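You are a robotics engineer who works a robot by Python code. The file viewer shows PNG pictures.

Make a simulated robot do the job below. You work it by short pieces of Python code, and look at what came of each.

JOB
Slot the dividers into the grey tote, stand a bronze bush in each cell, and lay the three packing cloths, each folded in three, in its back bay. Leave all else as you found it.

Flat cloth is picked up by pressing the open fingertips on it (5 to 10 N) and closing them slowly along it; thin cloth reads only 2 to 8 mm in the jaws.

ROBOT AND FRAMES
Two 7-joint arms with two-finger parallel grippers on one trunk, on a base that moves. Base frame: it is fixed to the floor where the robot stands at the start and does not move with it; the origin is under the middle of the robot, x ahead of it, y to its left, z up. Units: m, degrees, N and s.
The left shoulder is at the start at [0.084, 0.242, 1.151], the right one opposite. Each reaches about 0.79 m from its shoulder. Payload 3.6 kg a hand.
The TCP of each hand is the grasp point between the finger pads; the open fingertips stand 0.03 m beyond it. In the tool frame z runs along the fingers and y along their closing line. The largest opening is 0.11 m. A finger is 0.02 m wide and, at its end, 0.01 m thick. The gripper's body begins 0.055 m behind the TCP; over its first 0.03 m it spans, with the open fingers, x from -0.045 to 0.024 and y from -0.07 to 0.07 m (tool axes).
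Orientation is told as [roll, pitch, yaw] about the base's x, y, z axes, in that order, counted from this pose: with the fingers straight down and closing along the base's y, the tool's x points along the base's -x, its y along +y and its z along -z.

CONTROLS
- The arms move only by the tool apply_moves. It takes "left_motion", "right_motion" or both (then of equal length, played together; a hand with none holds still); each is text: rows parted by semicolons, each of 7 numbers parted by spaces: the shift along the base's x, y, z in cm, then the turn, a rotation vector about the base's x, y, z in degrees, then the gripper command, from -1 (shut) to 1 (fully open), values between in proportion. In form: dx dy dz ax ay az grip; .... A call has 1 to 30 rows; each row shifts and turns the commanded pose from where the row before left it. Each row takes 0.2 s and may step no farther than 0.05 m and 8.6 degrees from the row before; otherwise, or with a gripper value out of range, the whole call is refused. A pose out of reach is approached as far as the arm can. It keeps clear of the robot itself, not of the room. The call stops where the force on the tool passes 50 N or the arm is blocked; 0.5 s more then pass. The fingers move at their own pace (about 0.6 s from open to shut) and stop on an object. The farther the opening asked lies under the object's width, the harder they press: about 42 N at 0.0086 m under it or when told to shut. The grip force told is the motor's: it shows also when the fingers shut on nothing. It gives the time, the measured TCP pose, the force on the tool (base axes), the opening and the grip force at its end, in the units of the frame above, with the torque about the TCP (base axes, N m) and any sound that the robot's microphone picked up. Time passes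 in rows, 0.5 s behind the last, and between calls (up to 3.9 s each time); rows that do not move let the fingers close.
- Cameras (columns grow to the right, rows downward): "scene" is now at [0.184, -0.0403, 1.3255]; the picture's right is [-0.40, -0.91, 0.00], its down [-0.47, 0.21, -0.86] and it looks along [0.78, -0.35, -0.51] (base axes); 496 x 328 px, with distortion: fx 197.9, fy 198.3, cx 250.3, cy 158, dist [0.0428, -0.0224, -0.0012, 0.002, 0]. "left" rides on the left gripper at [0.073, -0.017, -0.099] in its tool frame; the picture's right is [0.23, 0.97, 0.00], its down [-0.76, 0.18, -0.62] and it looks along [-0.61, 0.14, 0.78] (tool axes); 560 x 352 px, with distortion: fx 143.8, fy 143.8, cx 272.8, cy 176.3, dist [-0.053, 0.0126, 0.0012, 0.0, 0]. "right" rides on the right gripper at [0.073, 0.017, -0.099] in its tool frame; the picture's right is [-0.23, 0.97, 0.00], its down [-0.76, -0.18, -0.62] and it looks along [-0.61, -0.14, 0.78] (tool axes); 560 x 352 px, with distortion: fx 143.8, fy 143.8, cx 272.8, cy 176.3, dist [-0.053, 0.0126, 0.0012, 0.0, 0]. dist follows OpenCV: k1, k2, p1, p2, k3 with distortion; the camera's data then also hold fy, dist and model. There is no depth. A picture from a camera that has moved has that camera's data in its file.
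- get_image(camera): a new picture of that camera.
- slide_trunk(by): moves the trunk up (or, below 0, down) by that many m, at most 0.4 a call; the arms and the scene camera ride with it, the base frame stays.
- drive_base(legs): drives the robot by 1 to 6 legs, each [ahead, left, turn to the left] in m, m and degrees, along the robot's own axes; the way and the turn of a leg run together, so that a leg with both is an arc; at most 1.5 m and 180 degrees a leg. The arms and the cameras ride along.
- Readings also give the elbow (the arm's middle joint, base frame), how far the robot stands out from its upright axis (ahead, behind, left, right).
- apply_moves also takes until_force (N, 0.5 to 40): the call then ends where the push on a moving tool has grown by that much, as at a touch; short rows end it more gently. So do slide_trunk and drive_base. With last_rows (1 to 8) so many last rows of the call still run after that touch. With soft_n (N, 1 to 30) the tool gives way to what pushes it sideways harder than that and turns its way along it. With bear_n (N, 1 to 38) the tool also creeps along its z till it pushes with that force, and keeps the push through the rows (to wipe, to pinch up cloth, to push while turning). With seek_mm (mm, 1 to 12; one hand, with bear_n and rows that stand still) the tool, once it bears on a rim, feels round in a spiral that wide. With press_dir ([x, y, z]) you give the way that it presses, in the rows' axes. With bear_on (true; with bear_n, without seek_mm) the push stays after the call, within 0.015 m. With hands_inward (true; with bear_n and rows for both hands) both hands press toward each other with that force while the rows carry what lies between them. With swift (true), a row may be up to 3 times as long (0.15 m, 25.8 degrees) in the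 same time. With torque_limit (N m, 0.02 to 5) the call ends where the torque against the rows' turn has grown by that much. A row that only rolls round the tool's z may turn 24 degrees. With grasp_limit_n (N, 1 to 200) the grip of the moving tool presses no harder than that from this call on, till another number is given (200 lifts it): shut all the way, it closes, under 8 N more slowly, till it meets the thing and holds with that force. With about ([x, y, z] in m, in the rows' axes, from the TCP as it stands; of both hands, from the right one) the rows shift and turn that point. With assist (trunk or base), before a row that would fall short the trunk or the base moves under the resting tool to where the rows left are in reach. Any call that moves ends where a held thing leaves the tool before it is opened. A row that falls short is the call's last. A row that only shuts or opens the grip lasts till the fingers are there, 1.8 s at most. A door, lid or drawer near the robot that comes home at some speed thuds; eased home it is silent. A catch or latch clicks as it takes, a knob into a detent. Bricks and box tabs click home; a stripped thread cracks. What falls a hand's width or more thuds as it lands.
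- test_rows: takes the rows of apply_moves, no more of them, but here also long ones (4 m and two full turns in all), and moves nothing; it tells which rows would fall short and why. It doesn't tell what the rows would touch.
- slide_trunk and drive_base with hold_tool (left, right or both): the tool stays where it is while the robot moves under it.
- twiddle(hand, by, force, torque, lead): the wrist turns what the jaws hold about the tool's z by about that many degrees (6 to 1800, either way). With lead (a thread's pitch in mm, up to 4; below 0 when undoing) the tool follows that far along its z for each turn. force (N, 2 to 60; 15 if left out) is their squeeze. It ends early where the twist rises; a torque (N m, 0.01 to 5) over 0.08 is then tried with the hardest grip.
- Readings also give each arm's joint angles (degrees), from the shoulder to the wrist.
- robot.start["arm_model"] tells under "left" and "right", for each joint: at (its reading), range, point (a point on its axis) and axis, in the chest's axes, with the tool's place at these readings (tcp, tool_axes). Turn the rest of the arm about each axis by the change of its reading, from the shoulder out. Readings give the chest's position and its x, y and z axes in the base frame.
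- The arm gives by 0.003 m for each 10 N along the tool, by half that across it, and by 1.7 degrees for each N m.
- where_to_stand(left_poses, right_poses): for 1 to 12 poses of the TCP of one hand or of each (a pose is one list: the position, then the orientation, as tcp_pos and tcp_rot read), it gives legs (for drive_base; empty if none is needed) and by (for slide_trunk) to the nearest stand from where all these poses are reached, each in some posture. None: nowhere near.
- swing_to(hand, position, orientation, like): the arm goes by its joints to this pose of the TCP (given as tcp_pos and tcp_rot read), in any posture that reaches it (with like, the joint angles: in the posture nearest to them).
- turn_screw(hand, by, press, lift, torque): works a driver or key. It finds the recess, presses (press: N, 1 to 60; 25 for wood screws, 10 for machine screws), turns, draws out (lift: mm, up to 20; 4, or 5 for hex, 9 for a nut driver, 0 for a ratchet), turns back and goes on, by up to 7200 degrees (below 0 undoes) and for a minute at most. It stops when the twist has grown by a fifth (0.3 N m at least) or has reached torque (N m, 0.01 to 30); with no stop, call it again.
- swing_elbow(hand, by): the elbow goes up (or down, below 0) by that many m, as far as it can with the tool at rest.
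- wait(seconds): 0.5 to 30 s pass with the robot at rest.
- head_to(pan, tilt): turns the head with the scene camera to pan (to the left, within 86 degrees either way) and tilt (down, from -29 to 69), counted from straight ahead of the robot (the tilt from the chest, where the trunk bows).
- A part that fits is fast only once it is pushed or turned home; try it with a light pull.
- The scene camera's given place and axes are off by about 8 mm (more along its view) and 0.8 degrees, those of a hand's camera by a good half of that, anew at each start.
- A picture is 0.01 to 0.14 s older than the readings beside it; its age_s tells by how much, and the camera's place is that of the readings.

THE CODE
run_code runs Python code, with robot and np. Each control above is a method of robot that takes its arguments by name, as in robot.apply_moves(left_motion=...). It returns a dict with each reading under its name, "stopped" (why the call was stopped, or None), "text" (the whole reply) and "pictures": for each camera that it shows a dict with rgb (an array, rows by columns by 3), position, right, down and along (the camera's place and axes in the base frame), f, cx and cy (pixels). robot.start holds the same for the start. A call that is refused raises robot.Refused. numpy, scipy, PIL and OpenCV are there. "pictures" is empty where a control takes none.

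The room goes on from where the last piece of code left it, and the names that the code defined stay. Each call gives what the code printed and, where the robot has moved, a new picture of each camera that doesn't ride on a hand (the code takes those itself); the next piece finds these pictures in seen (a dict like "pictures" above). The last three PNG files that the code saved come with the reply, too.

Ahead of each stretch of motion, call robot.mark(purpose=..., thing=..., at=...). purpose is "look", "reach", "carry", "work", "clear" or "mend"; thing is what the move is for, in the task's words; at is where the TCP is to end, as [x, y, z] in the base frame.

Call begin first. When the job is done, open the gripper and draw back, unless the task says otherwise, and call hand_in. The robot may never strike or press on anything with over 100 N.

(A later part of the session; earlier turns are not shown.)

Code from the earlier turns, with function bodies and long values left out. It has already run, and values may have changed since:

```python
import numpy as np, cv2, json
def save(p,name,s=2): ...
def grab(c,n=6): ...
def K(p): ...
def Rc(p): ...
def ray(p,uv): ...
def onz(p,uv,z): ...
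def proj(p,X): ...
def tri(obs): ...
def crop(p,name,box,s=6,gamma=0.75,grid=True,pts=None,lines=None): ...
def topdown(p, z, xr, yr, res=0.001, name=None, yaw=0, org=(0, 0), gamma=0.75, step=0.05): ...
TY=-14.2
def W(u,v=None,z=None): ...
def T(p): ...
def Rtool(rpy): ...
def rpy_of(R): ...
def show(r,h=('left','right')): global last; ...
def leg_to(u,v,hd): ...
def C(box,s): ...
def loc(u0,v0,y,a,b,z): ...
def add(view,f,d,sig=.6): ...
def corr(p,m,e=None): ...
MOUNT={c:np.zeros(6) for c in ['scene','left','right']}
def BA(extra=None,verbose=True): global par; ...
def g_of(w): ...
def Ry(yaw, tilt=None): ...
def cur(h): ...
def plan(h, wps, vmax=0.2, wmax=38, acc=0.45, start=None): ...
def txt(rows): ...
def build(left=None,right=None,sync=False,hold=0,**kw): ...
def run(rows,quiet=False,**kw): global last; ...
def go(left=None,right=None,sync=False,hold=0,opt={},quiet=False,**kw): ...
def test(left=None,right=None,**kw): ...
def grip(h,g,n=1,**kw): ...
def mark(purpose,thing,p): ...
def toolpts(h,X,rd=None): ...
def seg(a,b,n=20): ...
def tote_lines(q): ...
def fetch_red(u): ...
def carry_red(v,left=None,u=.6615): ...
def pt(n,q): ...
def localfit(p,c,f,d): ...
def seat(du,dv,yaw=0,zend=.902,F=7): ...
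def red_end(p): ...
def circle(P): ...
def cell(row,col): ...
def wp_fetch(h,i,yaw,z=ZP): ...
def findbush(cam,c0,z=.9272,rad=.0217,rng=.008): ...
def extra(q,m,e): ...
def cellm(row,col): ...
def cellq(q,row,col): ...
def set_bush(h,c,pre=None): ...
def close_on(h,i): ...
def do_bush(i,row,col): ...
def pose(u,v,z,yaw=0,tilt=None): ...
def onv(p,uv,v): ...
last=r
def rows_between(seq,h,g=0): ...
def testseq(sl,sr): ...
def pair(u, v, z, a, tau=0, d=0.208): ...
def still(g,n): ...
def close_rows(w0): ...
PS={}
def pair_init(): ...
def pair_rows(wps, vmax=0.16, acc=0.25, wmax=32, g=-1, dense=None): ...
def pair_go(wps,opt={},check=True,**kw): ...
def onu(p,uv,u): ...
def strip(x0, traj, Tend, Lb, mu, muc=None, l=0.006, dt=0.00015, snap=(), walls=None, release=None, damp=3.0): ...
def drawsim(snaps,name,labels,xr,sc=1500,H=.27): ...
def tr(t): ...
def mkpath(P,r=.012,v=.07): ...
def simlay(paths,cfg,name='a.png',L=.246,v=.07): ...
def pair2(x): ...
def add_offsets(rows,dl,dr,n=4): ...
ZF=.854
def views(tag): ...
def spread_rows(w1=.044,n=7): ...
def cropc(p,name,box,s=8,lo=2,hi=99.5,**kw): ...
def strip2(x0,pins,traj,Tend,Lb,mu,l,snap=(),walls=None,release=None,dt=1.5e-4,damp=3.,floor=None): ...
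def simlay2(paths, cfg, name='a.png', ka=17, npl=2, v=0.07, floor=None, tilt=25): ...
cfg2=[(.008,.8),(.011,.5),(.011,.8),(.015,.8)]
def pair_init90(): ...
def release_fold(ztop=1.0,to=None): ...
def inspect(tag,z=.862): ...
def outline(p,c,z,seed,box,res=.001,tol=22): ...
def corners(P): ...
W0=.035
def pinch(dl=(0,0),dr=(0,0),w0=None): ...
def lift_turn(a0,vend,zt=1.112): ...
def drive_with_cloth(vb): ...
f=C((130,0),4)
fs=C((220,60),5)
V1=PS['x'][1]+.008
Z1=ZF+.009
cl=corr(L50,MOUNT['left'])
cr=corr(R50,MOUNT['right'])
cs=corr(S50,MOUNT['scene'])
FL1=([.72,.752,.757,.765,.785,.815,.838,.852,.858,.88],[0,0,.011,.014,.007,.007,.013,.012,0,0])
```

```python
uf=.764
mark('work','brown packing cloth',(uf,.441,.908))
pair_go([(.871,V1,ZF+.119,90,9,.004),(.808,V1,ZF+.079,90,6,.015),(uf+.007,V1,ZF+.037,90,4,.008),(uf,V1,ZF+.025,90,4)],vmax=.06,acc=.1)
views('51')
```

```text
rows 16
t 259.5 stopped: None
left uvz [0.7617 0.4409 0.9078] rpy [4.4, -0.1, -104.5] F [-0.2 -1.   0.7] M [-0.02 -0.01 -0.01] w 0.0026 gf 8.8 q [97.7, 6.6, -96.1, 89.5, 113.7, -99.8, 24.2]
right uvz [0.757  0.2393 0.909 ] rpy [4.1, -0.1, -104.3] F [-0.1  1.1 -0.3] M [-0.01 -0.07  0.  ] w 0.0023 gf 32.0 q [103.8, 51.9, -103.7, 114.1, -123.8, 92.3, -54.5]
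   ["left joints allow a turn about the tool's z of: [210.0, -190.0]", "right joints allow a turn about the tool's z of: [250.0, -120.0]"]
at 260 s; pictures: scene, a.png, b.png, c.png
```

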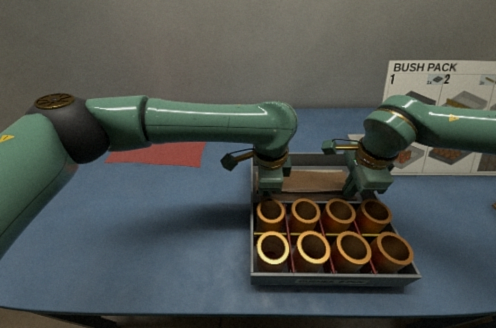

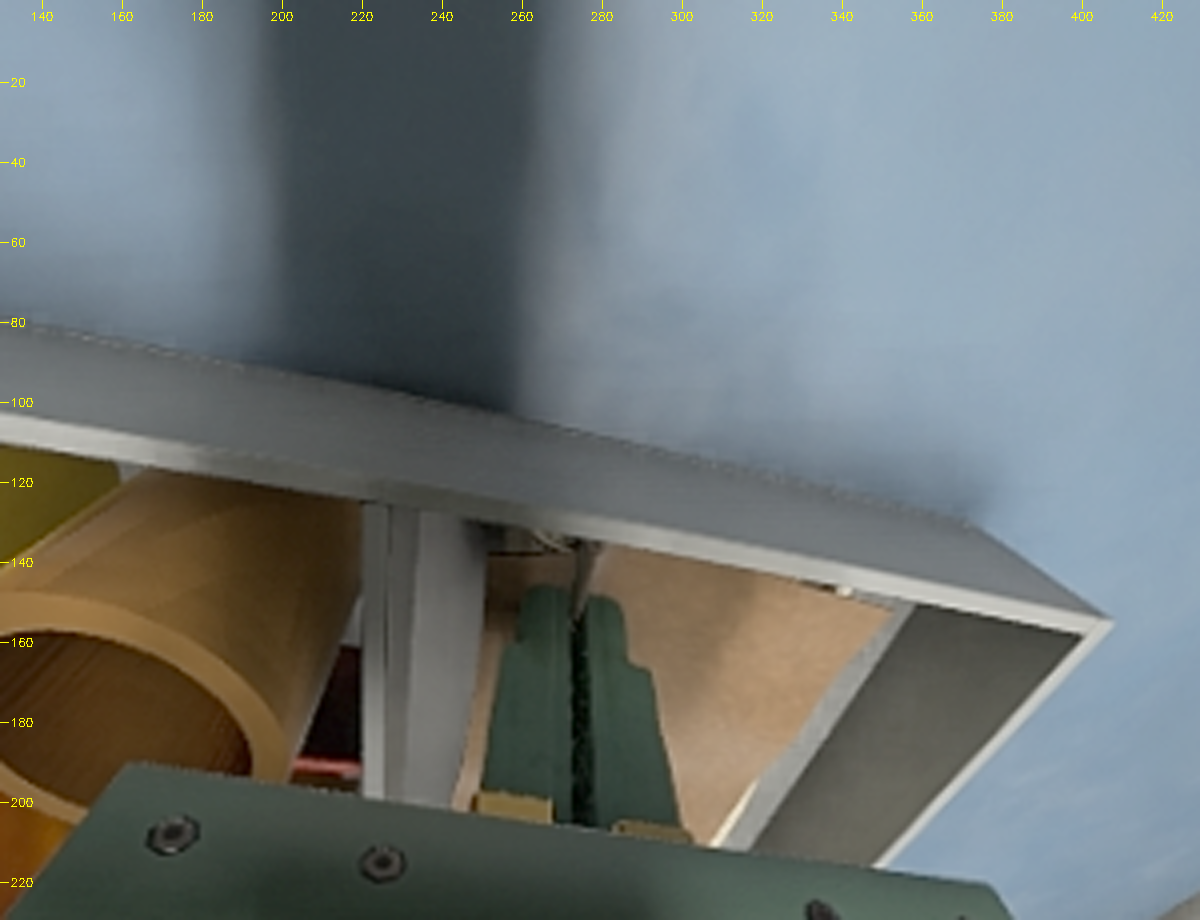

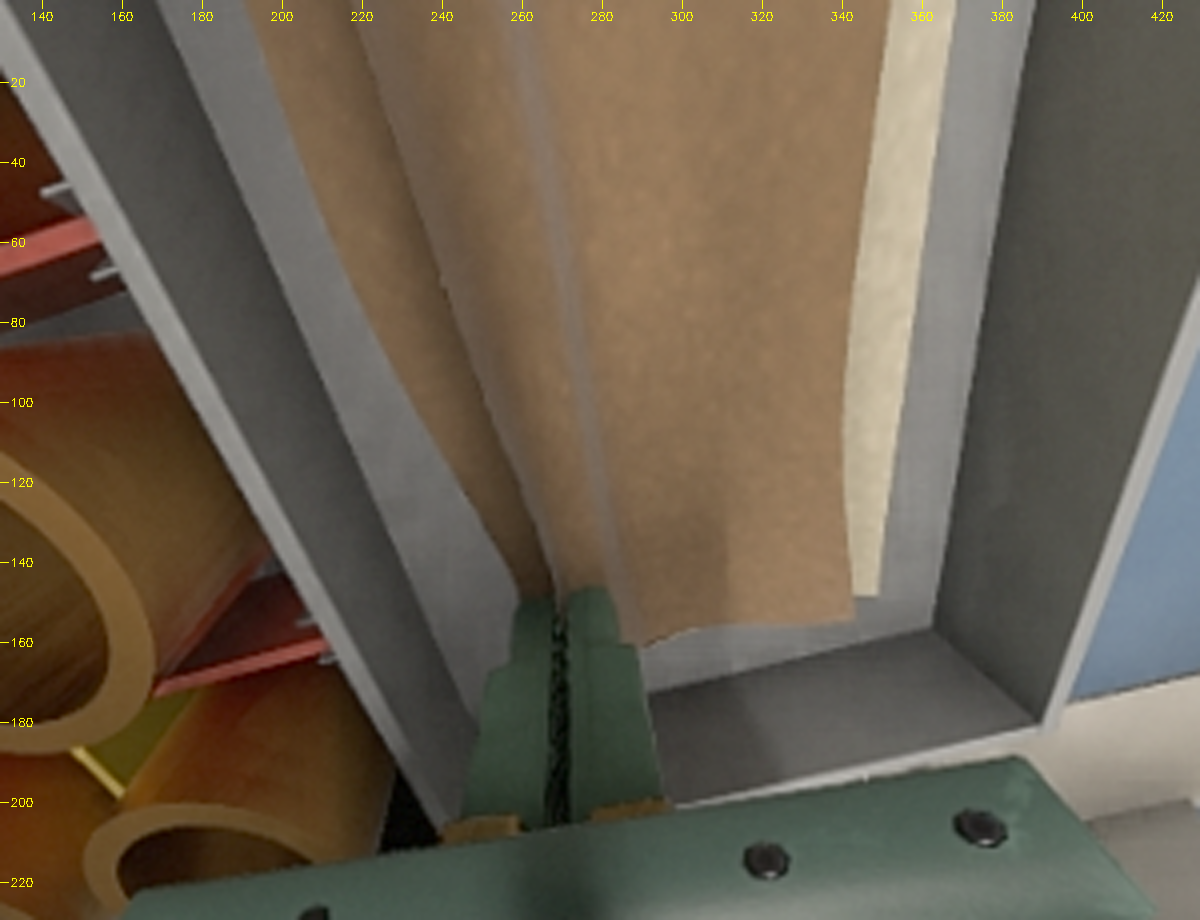

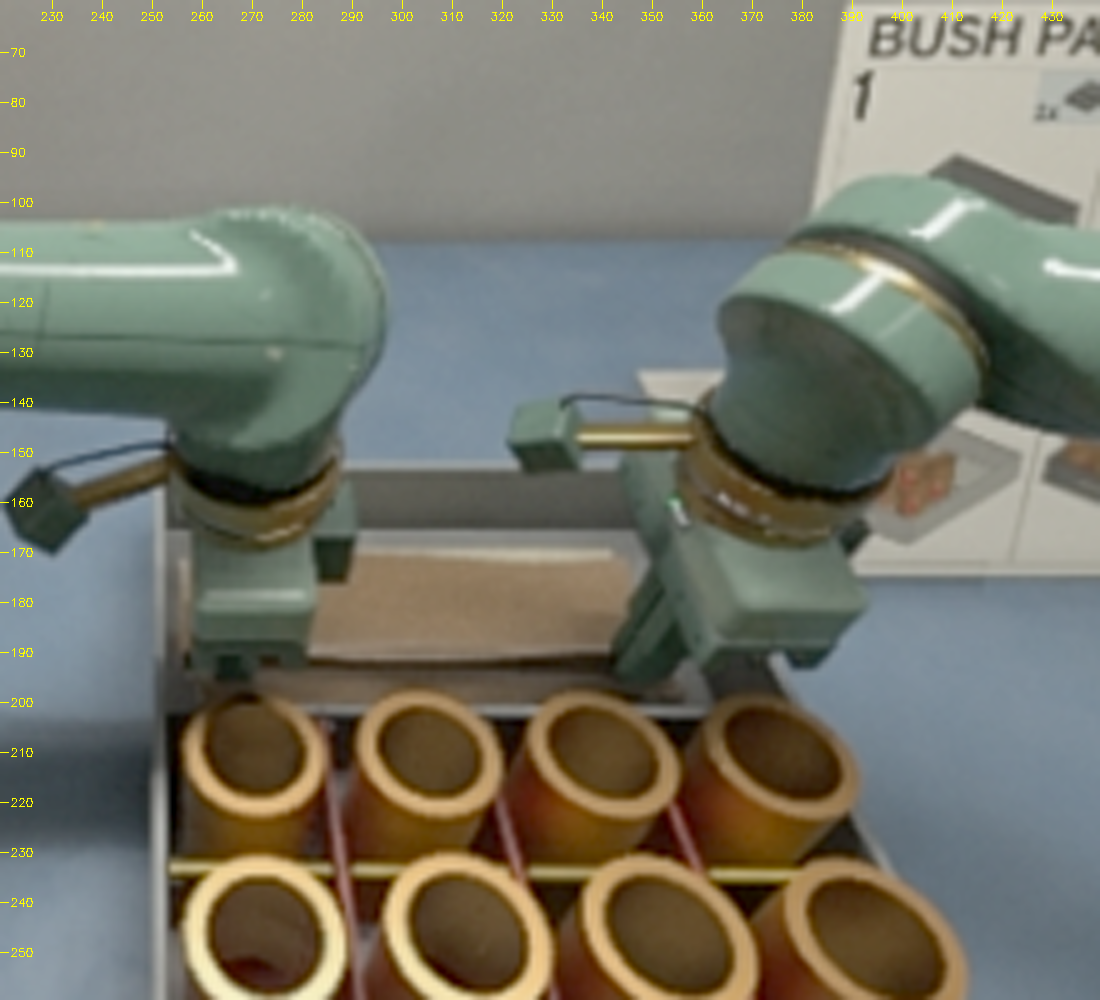

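```python
import inspect as _insp
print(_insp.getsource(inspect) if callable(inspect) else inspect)
release_fold()
inspect('52')
```

```text
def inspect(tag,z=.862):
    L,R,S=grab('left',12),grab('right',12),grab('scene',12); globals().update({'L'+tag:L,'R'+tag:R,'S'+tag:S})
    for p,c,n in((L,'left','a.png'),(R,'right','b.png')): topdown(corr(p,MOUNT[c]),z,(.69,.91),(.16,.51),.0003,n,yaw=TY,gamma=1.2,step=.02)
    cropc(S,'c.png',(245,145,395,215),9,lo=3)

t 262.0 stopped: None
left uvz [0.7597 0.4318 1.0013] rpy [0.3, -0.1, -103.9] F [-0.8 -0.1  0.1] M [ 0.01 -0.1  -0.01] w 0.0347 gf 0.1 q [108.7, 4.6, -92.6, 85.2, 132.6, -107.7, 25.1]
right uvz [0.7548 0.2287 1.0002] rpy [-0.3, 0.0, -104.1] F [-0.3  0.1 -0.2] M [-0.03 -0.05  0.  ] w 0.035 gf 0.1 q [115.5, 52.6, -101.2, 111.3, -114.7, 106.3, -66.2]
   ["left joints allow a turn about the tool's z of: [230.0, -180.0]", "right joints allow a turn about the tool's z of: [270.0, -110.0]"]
at 262 s; pictures: scene, a.png, b.png, c.png
```

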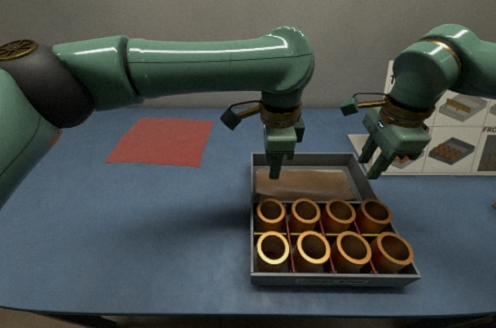

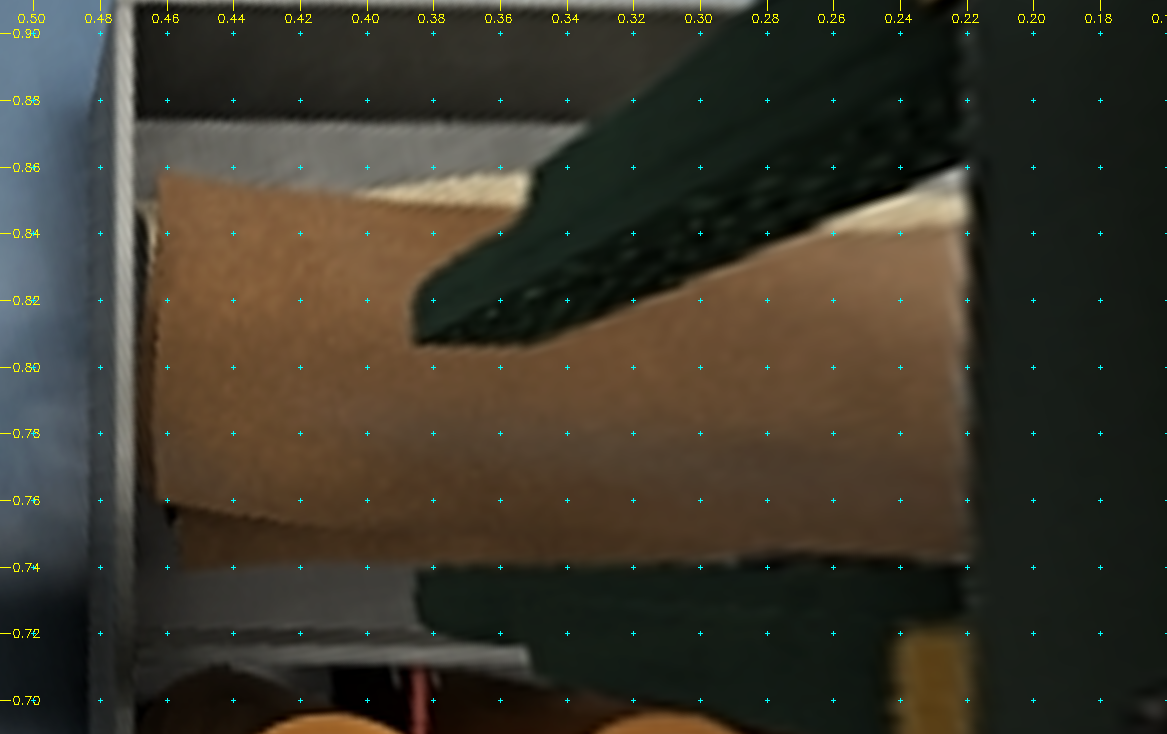

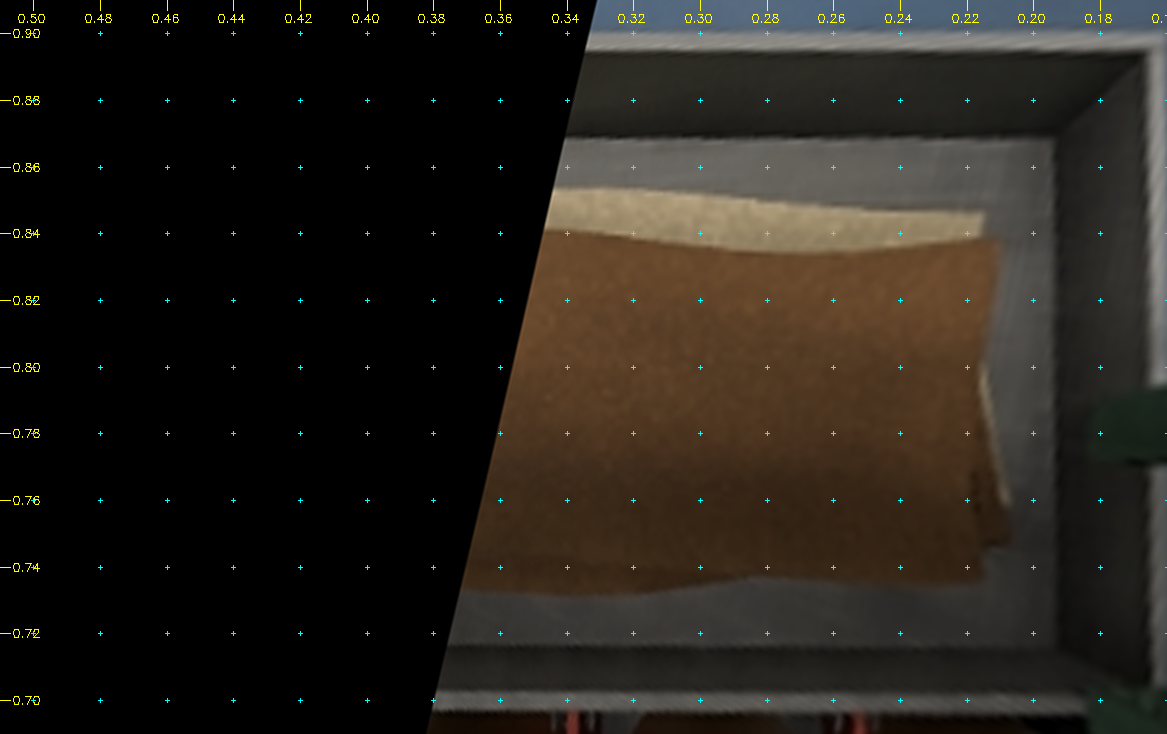

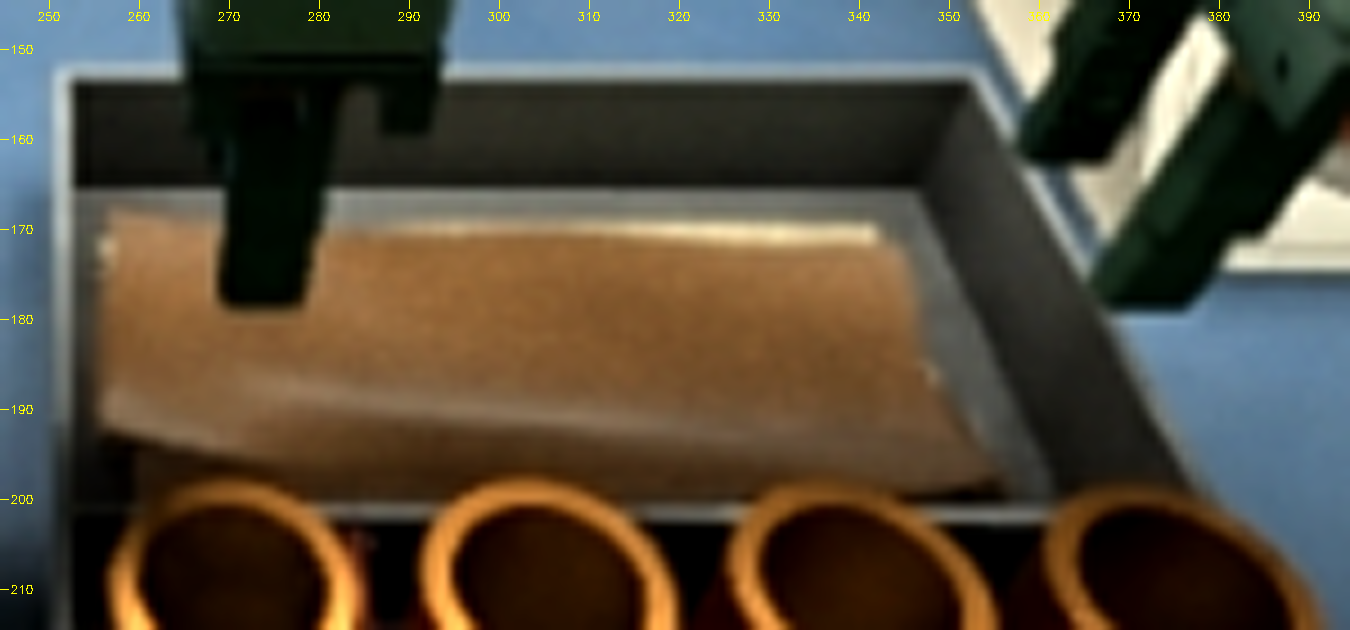

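```python
S=grab('scene',12)
topdown(corr(S,MOUNT['scene']),.851,(.5,1.25),(.4,1.1),.0007,'a.png',yaw=TY,gamma=.8,step=.05)
print(last['text'])
```

```text
time_s: 262.0
left_tcp_pos: [0.8424, 0.2322, 1.0013]
left_tcp_rot: [0.3, -0.1, -103.9]
left_contact_force: [-0.8, 0.1, 0.1]
left_torque: [-0.01, -0.1, -0.01]
left_gripper_width: 0.0347
left_finger_force: 0.1
left_joint angles: [108.7, 4.6, -92.6, 85.2, 132.6, -107.7, 25.1]
left_elbow: [0.8349, 0.5218, 1.1931]
right_tcp_pos: [0.7878, 0.0366, 1.0002]
right_tcp_rot: [-0.3, 0.0, -104.1]
right_contact_force: [-0.3, 0.2, -0.2]
right_torque: [-0.04, -0.04, 0.0]
right_gripper_width: 0.035
right_finger_force: 0.1
right_joint angles: [115.5, 52.6, -101.2, 111.3, -114.7, 106.3, -66.2]
right_elbow: [0.5589, -0.1401, 1.1991]
left joints allow a turn about the tool's z of: [230.0, -180.0]
right joints allow a turn about the tool's z of: [270.0, -110.0]
trunk travel left (down, up): [-0.266, 0.497]
robot x, y, heading: [0.396, 0.3869, -14.3]
stands out: [0.53, 0.32, 0.3, 0.54]
chest position: [0.4571, 0.3729, 1.1525]
chest axes: [[0.9532, -0.2426, -0.1805], [0.2466, 0.9691, 0.0001], [0.1749, -0.0446, 0.9836]]
head pan, tilt: [0.1, 45.0]
at 262 s; pictures: a.png
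```

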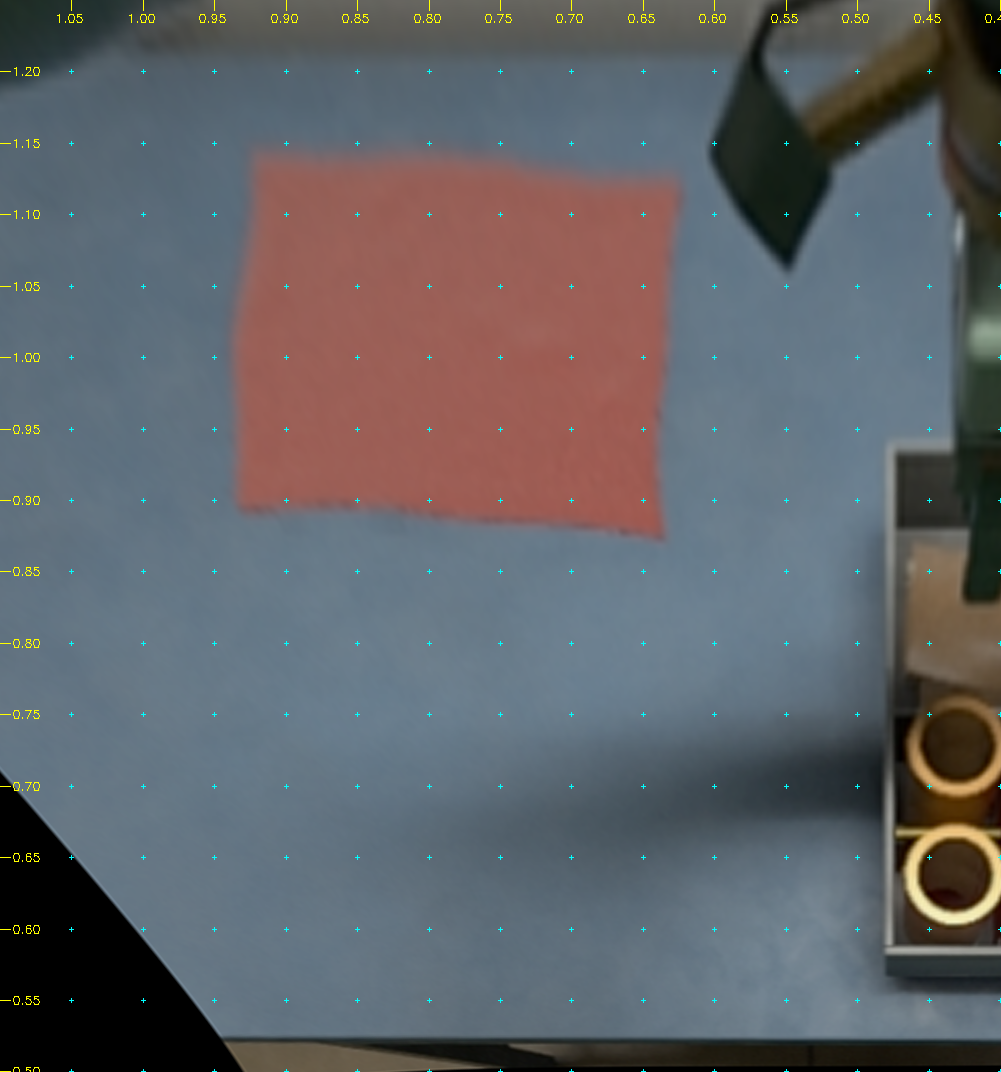

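```python
P=outline(S,'scene',.851,(1.0,.78),((.82,1.2),(.58,1.0))); print(corners(P))
near=P[(P[:,0]<.93)&(P[:,1]>.66)&(P[:,1]<.91)]; print(np.polyfit(near[:,1]-.785,near[:,0],1))
for yaw0 in (-183,):
  for u0 in (.91,.915,.925):
    sl=[((.85,.62,1.0),Ry(-135)),((u0,.785,.93),Ry(yaw0)),((u0,.785,.878),Ry(yaw0)),((.76,.74,.878),Ry(yaw0+11)),((.62,.68,.878),Ry(yaw0+23))]
    try: print(u0,robot.test_rows(left_motion=txt(rows_between(sl,'left')))['text'])
    except Exception as e: print('err',e)
```

```text
{'NR': array([0.874, 0.637]), 'FR': array([1.123, 0.626]), 'FL': array([1.143, 0.921]), 'NL': array([0.895, 0.933])}
[0.0763 0.8869]
0.91 every row is in reach
0.915 every row is in reach
0.925 every row is in reach
at 262 s; pictures: scene
```

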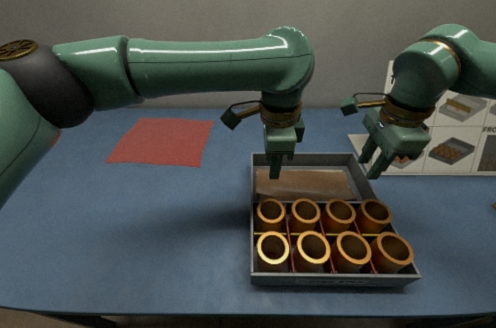

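```python
def chain(a0,M,verbose=True):
    e=np.array([np.cos(np.radians(a0)),np.sin(np.radians(a0))]); n=np.array([-e[1],e[0]]); M=np.array(M)
    NR=M-.15*n; pn=NR+.1*n+.025*e; pf=NR+.1*n+.225*e; pe=M+.024*e
    pr,Rr=cur('right')
    sl=[((.85,.62,1.0),Ry(-135)),((.912,.785,.93),Ry(-184)),((.912,.785,.878),Ry(-184)),((*pe,.878),Ry(a0-180)),((*pe,.93),Ry(a0-180)),((*pf,.93),Ry(a0-180)),((*pf,.878),Ry(a0-180))]
    sr=[(pr,Rr)]*5+[((*pn,1.0),Ry(a0-180)),((*pn,.881),Ry(a0-180))]
    old=dict(PS); PS.update(d=.2,dz=0,da=0)
    c=(pn+pf)/2
    for x in [(c[0],c[1],.91,a0,0),(c[0]+.01,c[1]-.005,1.03,a0+12,6),(.755,.60,1.112,70,14),(.758,.52,1.112,90,18),(.762,.34,1.112,90,18)]:
        (a,Ra),(b,Rb)=pair2(x); sl.append((a,Ra)); sr.append((b,Rb))
    PS.update(old)
    print(a0,M,'NR',NR.round(3),'pn',pn.round(3),'pf',pf.round(3)); testseq(sl,sr)
for a0,M in((0,(.58,.67)),(10,(.59,.67)),(15,(.60,.675)),(20,(.605,.675))): chain(a0,M)
```

```text
0 [0.58 0.67] NR [0.58 0.52] pn [0.605 0.62 ] pf [0.805 0.62 ]
left hand would fall short: row 5 (row 5: joint 4 at its end (1 is at the shoulder); short by 0.009 m and 0.0 degrees; another posture of the arm reaches the last pose; with assist the robot looks for a place from which the rows are in reach)
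10 [0.59 0.67] NR [0.616 0.522] pn [0.623 0.625] pf [0.82 0.66]
every row is in reach
15 [0.6   0.675] NR [0.639 0.53 ] pn [0.637 0.633] pf [0.83  0.685]
every row is in reach
20 [0.605 0.675] NR [0.656 0.534] pn [0.646 0.637] pf [0.834 0.705]
every row is in reach
at 262 s; pictures: scene
```

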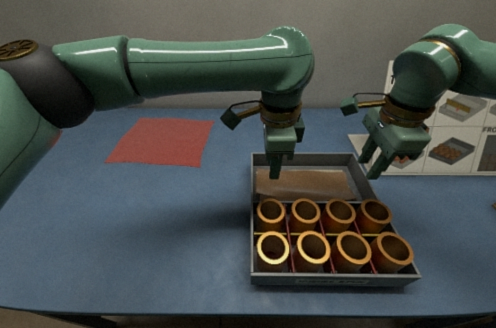

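```python
mark('reach','pink packing cloth',(.912,.787,.878))
go(left=[dict(p=(.86,.66,.995),R=Ry(-155),g=g_of(.085),r=.09),dict(p=(.912,.787,.93),R=Ry(-184),g=g_of(.105),r=.03),dict(p=(.912,.787,.887),v=.08)])
L=grab('left',10)
topdown(corr(L,MOUNT['left']),.851,(.82,1.18),(.58,.98),.0004,'a.png',yaw=TY,gamma=1,step=.02)
```

```text
t 265.8 stopped: None
left uvz [0.9122 0.787  0.8861] rpy [-0.1, 0.1, 161.8] F [-0.3 -0.2  0. ] M [ 0.02 -0.03  0.  ] w 0.1049 gf 0.0 q [76.9, 32.1, -55.8, 59.6, 102.7, -119.7, -123.5]
   ["left joints allow a turn about the tool's z of: [50.0, -300.0]"]
at 266 s; pictures: scene, a.png
```

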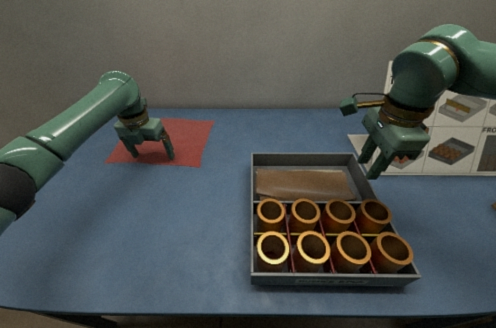

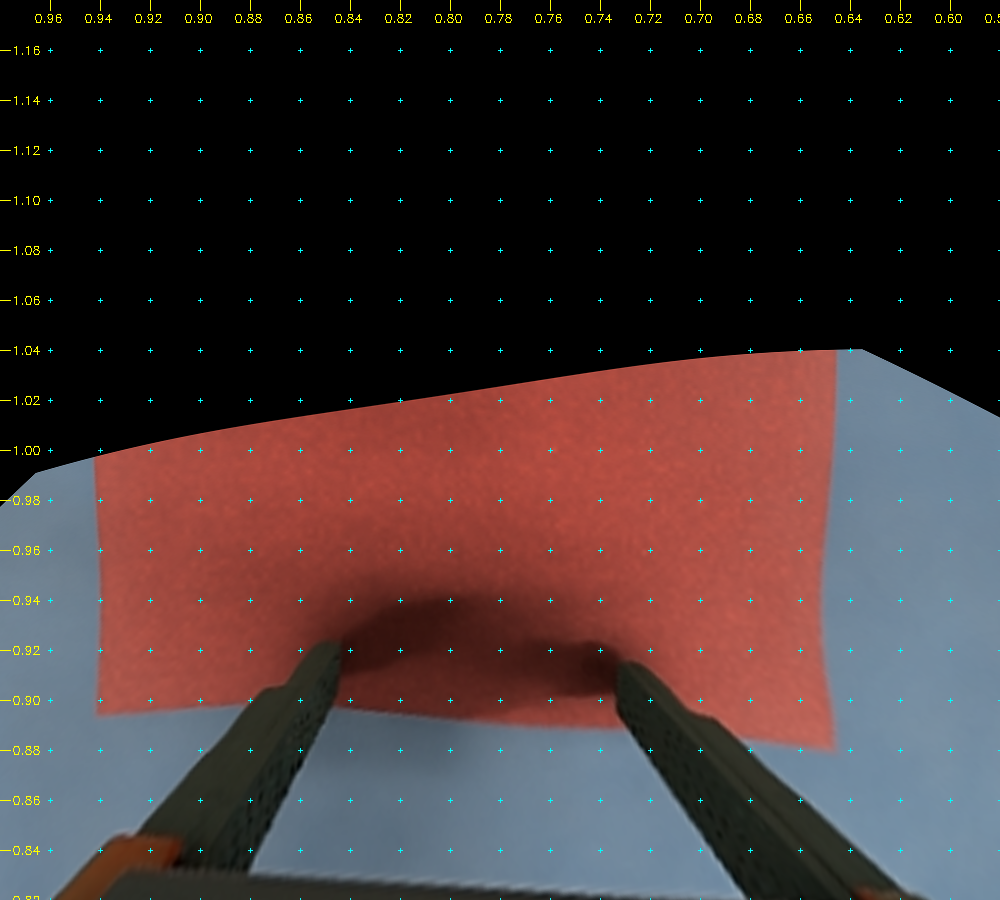

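```python
g0=g_of(.105)
mark('reach','pink packing cloth',(.919,.794,.877))
rl=np.array([np.r_[W(.004,.004,-.002)*100,0,0,0,g0],np.r_[W(.003,.003,-.002)*100,0,0,0,g0],np.r_[W(0,0,-.002)*100,0,0,0,g0]])
r=run({'left':np.vstack([rl,still(g0,3)])},bear_n=6)
L=grab('left',6); crop(L,'a.png',(130,0,430,230),4,gamma=.8)
```

```text
t 267.2 stopped: None
left uvz [0.9193 0.7942 0.8781] rpy [-0.4, 0.1, 161.8] F [-1.6 -0.1  5.2] M [0.18 0.02 0.03] w 0.1046 gf 0.0 q [77.1, 30.4, -55.4, 54.8, 100.0, -117.5, -127.6]
   ["left joints allow a turn about the tool's z of: [40.0, -300.0]"]
at 267 s; pictures: scene, a.png
```

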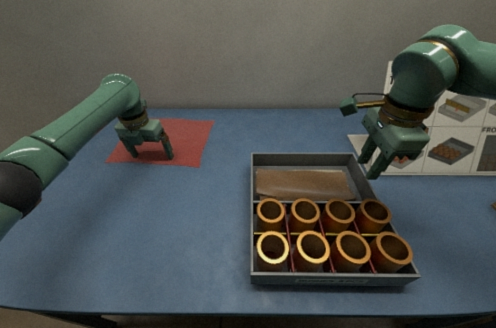

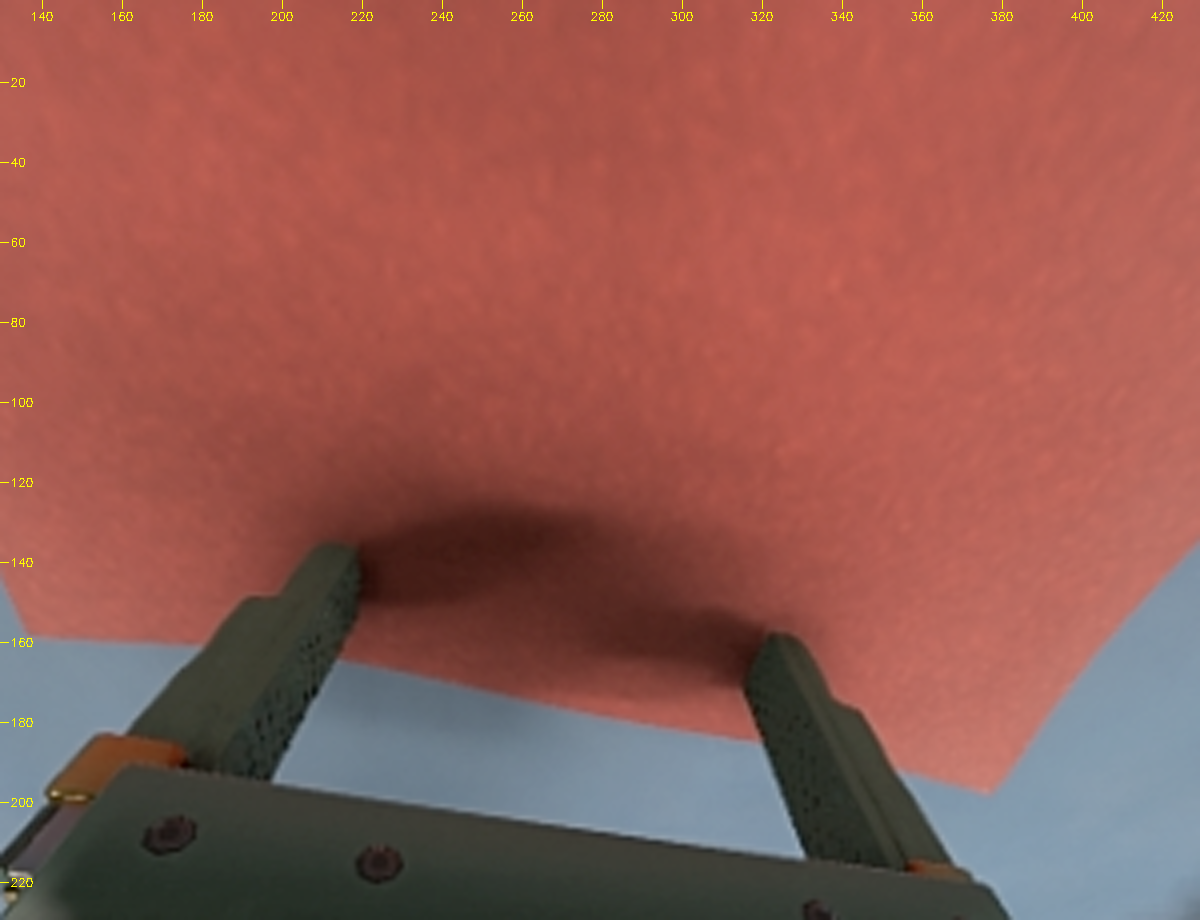

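```python
mark('carry','pink packing cloth',(.628,.688,.878))
def slide_rows(s0,s1,n,roll=0):
    t=np.linspace(0,1,n+1); 
    w=np.minimum(np.minimum(np.arange(1,n+1),np.arange(n,0,-1)),3).astype(float); s=s0+(s1-s0)*np.r_[0,np.cumsum(w)]/w.sum()
    P=np.c_[-.291*s,-.106*s**1.4,0*s]; yaw=21*s
    rows=np.c_[W(np.diff(P,axis=0))*100,np.zeros((n,2)),np.diff(yaw),np.full(n,g0)]
    rows[0,3:6]+=W(roll,0,0)
    return rows
r=run({'left':slide_rows(0,.25,8,roll=.3)},bear_n=6)
L=grab('left',6); topdown(corr(L,MOUNT['left']),.851,(.76,1.02),(.58,.98),.0004,'a.png',yaw=TY,gamma=1,step=.02)
S=grab('scene',8); topdown(corr(S,MOUNT['scene']),.851,(.5,1.25),(.4,1.1),.0007,'b.png',yaw=TY,gamma=.8,step=.05)
```

```text
t 269.2 stopped: None
left uvz [0.8475 0.7788 0.8781] rpy [-0.6, 0.5, 166.9] F [ 1.3 -0.2  6.4] M [ 0.05  0.   -0.02] w 0.1046 gf 0.1 q [70.4, 43.3, -57.9, 83.8, 107.9, -120.5, -104.7]
   ["left joints allow a turn about the tool's z of: [70.0, -280.0]"]
at 269 s; pictures: scene, a.png, b.png
```

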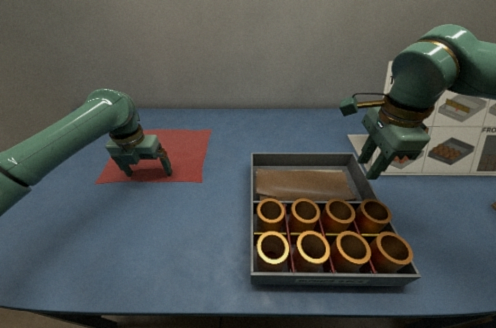

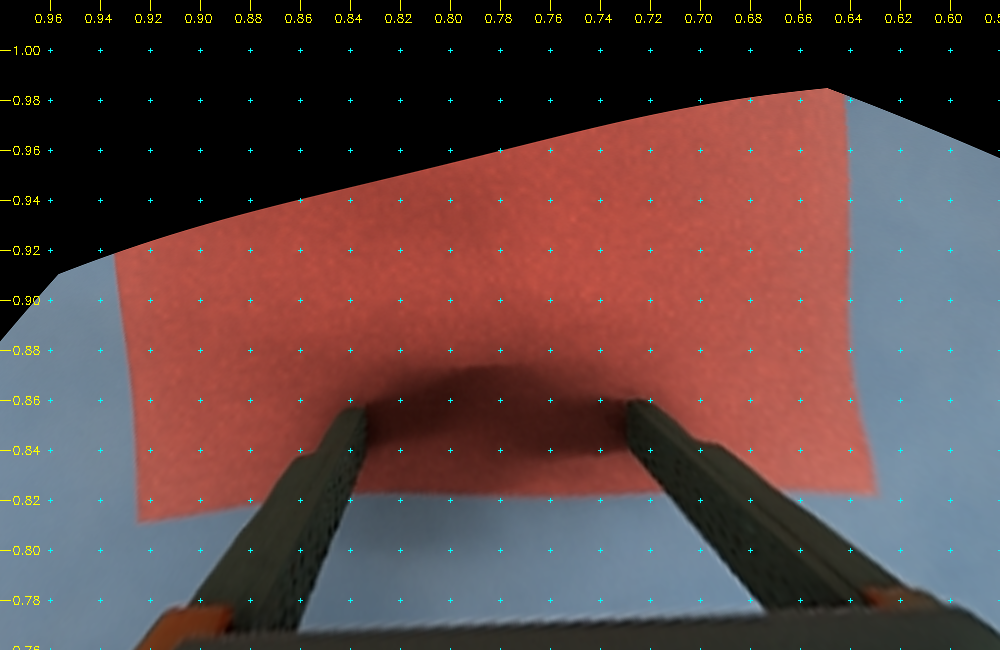

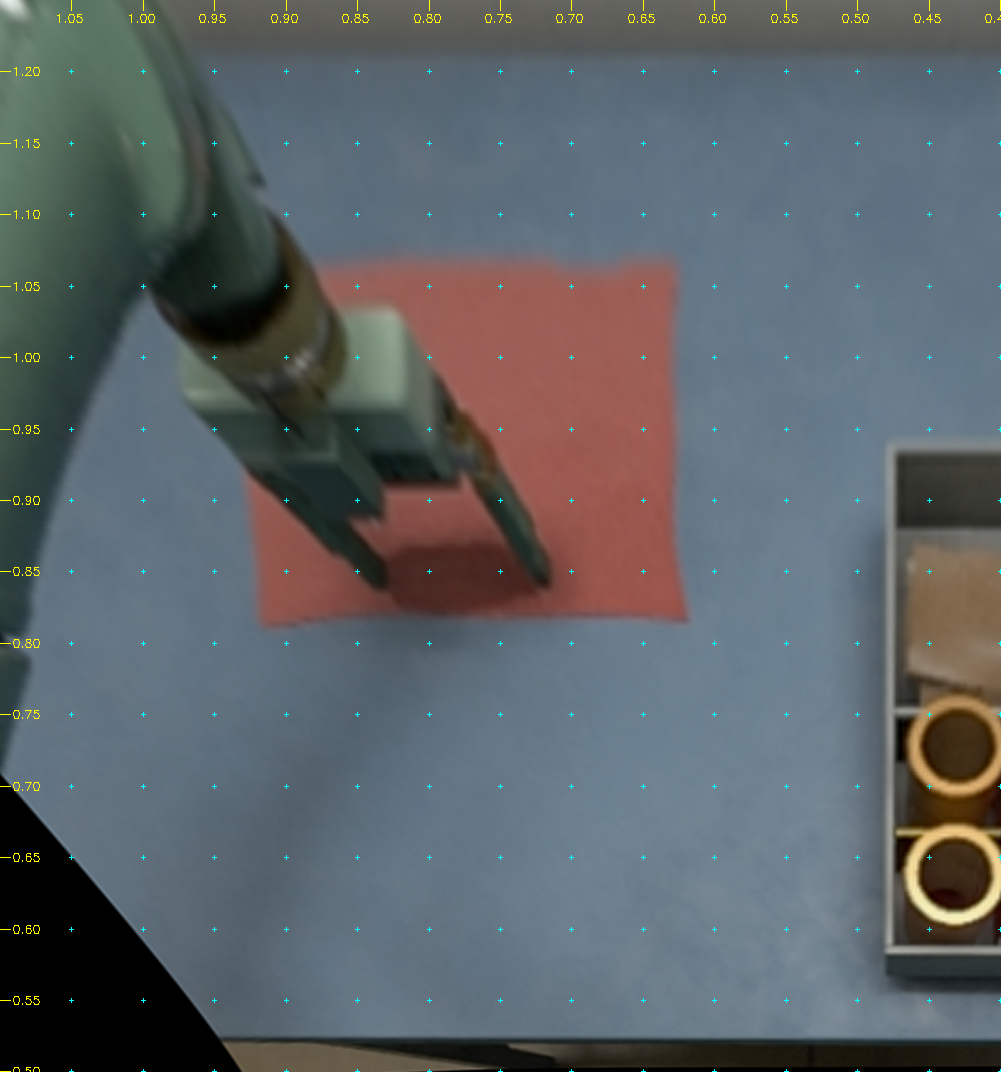

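```python
r=run({'left':slide_rows(.25,1,17)},bear_n=6)
L=grab('left',6); topdown(corr(L,MOUNT['left']),.851,(.52,.80),(.48,.90),.0004,'a.png',yaw=TY,gamma=1,step=.02)
S=grab('scene',10); topdown(corr(S,MOUNT['scene']),.851,(.5,.96),(.44,.96),.0005,'b.png',yaw=TY,gamma=.8,step=.02)
```

```text
t 273.1 stopped: None
left uvz [0.6296 0.688  0.8792] rpy [-0.7, 0.4, -177.6] F [0.7 0.8 6.1] M [-0.02 -0.01  0.01] w 0.1046 gf 0.2 q [66.9, 56.6, -72.2, 137.7, 110.1, -119.0, -45.7]
   ["left joints allow a turn about the tool's z of: [150.0, -220.0]"]
at 273 s; pictures: scene, a.png, b.png
```

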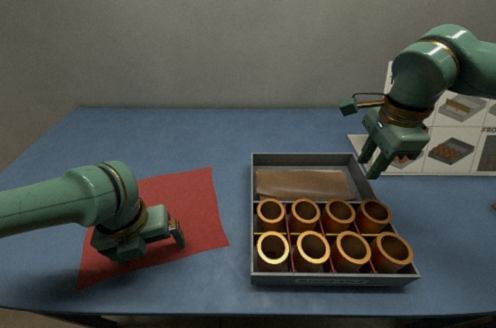

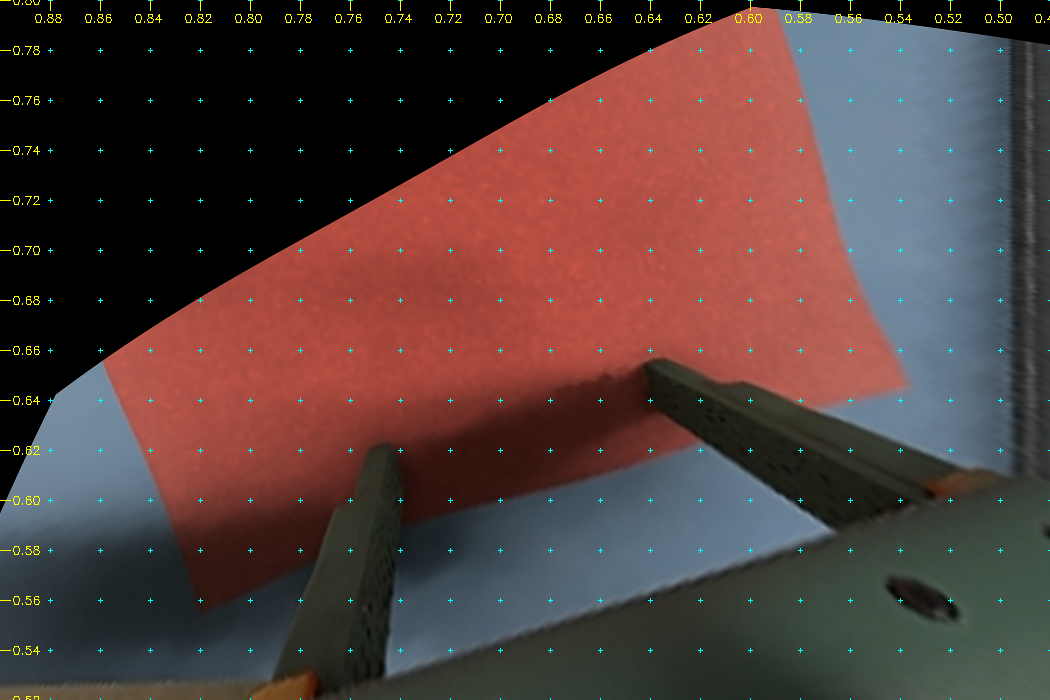

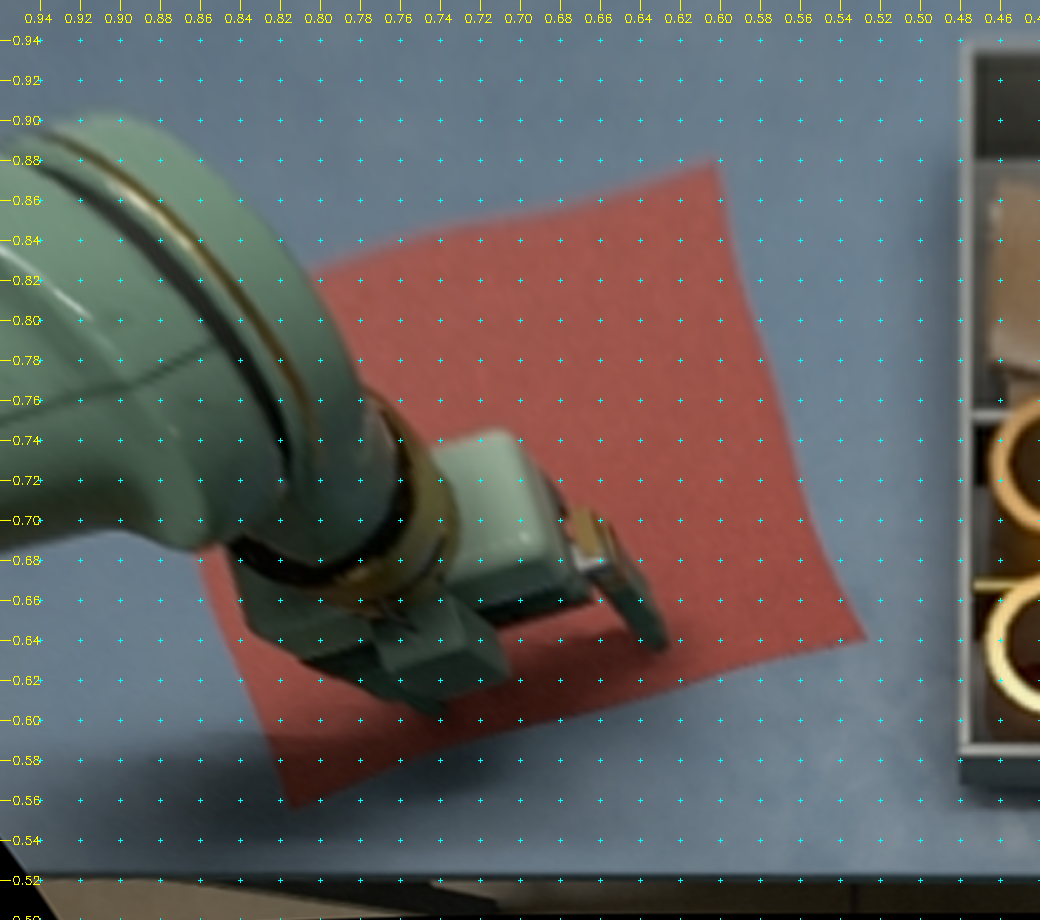

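```python
a0=17
pL=(.8305,.697); pR=(.633,.636)
mark('reach','pink packing cloth',(*pL,.878))
pl,_=cur('left')
KW=dict(left=[dict(p=pl+[0,0,.012],g=g0,r=.004,v=.06),dict(p=pl+[.02,.002,.04],g=g_of(.095),r=.025),dict(p=(pL[0]-.01,pL[1],.925),R=Ry(a0-180),g=g_of(W0),r=.025),dict(p=(*pL,.886),v=.07)],
        right=[dict(p=(.70,.42,1.01),R=Ry(-125),r=.08),dict(p=(.635,.62,.97),R=Ry(a0-180+4),r=.05),dict(p=(*pR,.92),R=Ry(a0-180),r=.02),dict(p=(*pR,.888),g=g_of(W0),v=.07)])
test(**KW)
rows=build(**KW)
for h in rows: print(h,(cur(h)[0]+T(np.cumsum(rows[h][:,:3],0))/100).round(3)[::2].tolist())
```

```text
rows {'left': 16, 'right': 16}
every row is in reach
left [[0.63, 0.688, 0.886], [0.656, 0.69, 0.917], [0.731, 0.693, 0.922], [0.802, 0.696, 0.924], [0.825, 0.697, 0.906], [0.83, 0.697, 0.886], [0.83, 0.697, 0.886], [0.83, 0.697, 0.886]]
right [[0.752, 0.238, 1.001], [0.735, 0.3, 1.004], [0.713, 0.376, 1.007], [0.69, 0.451, 1.002], [0.666, 0.525, 0.989], [0.642, 0.598, 0.972], [0.633, 0.634, 0.925], [0.633, 0.636, 0.896]]
at 273 s; pictures: scene
```

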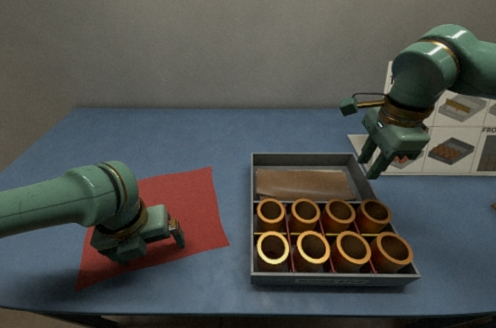

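```python
go(**KW)
L,R=grab('left',8),grab('right',8)
topdown(corr(L,MOUNT['left']),.851,(.70,.92),(.56,.90),.0003,'a.png',yaw=TY,gamma=1,step=.02)
topdown(corr(R,MOUNT['right']),.851,(.53,.76),(.50,.86),.0003,'b.png',yaw=TY,gamma=1,step=.02)
```

```text
t 277.3 stopped: None
left uvz [0.8288 0.697  0.8828] rpy [0.0, -0.3, -176.8] F [-0.9 -0.  -0.3] M [ 0.01 -0.11  0.  ] w 0.0347 gf 0.1 q [73.3, 37.7, -63.6, 90.3, 111.1, -122.3, -74.1]
right uvz [0.6333 0.6353 0.8875] rpy [0.2, -0.1, -177.4] F [-0.3  0.1 -0.3] M [-0.02 -0.05  0.01] w 0.035 gf 0.0 q [91.3, -16.5, -95.4, 83.5, -131.2, 104.5, 51.0]
   ["left joints allow a turn about the tool's z of: [110.0, -260.0]", "right joints allow a turn about the tool's z of: [140.0, -230.0]"]
at 277 s; pictures: scene, a.png, b.png
```

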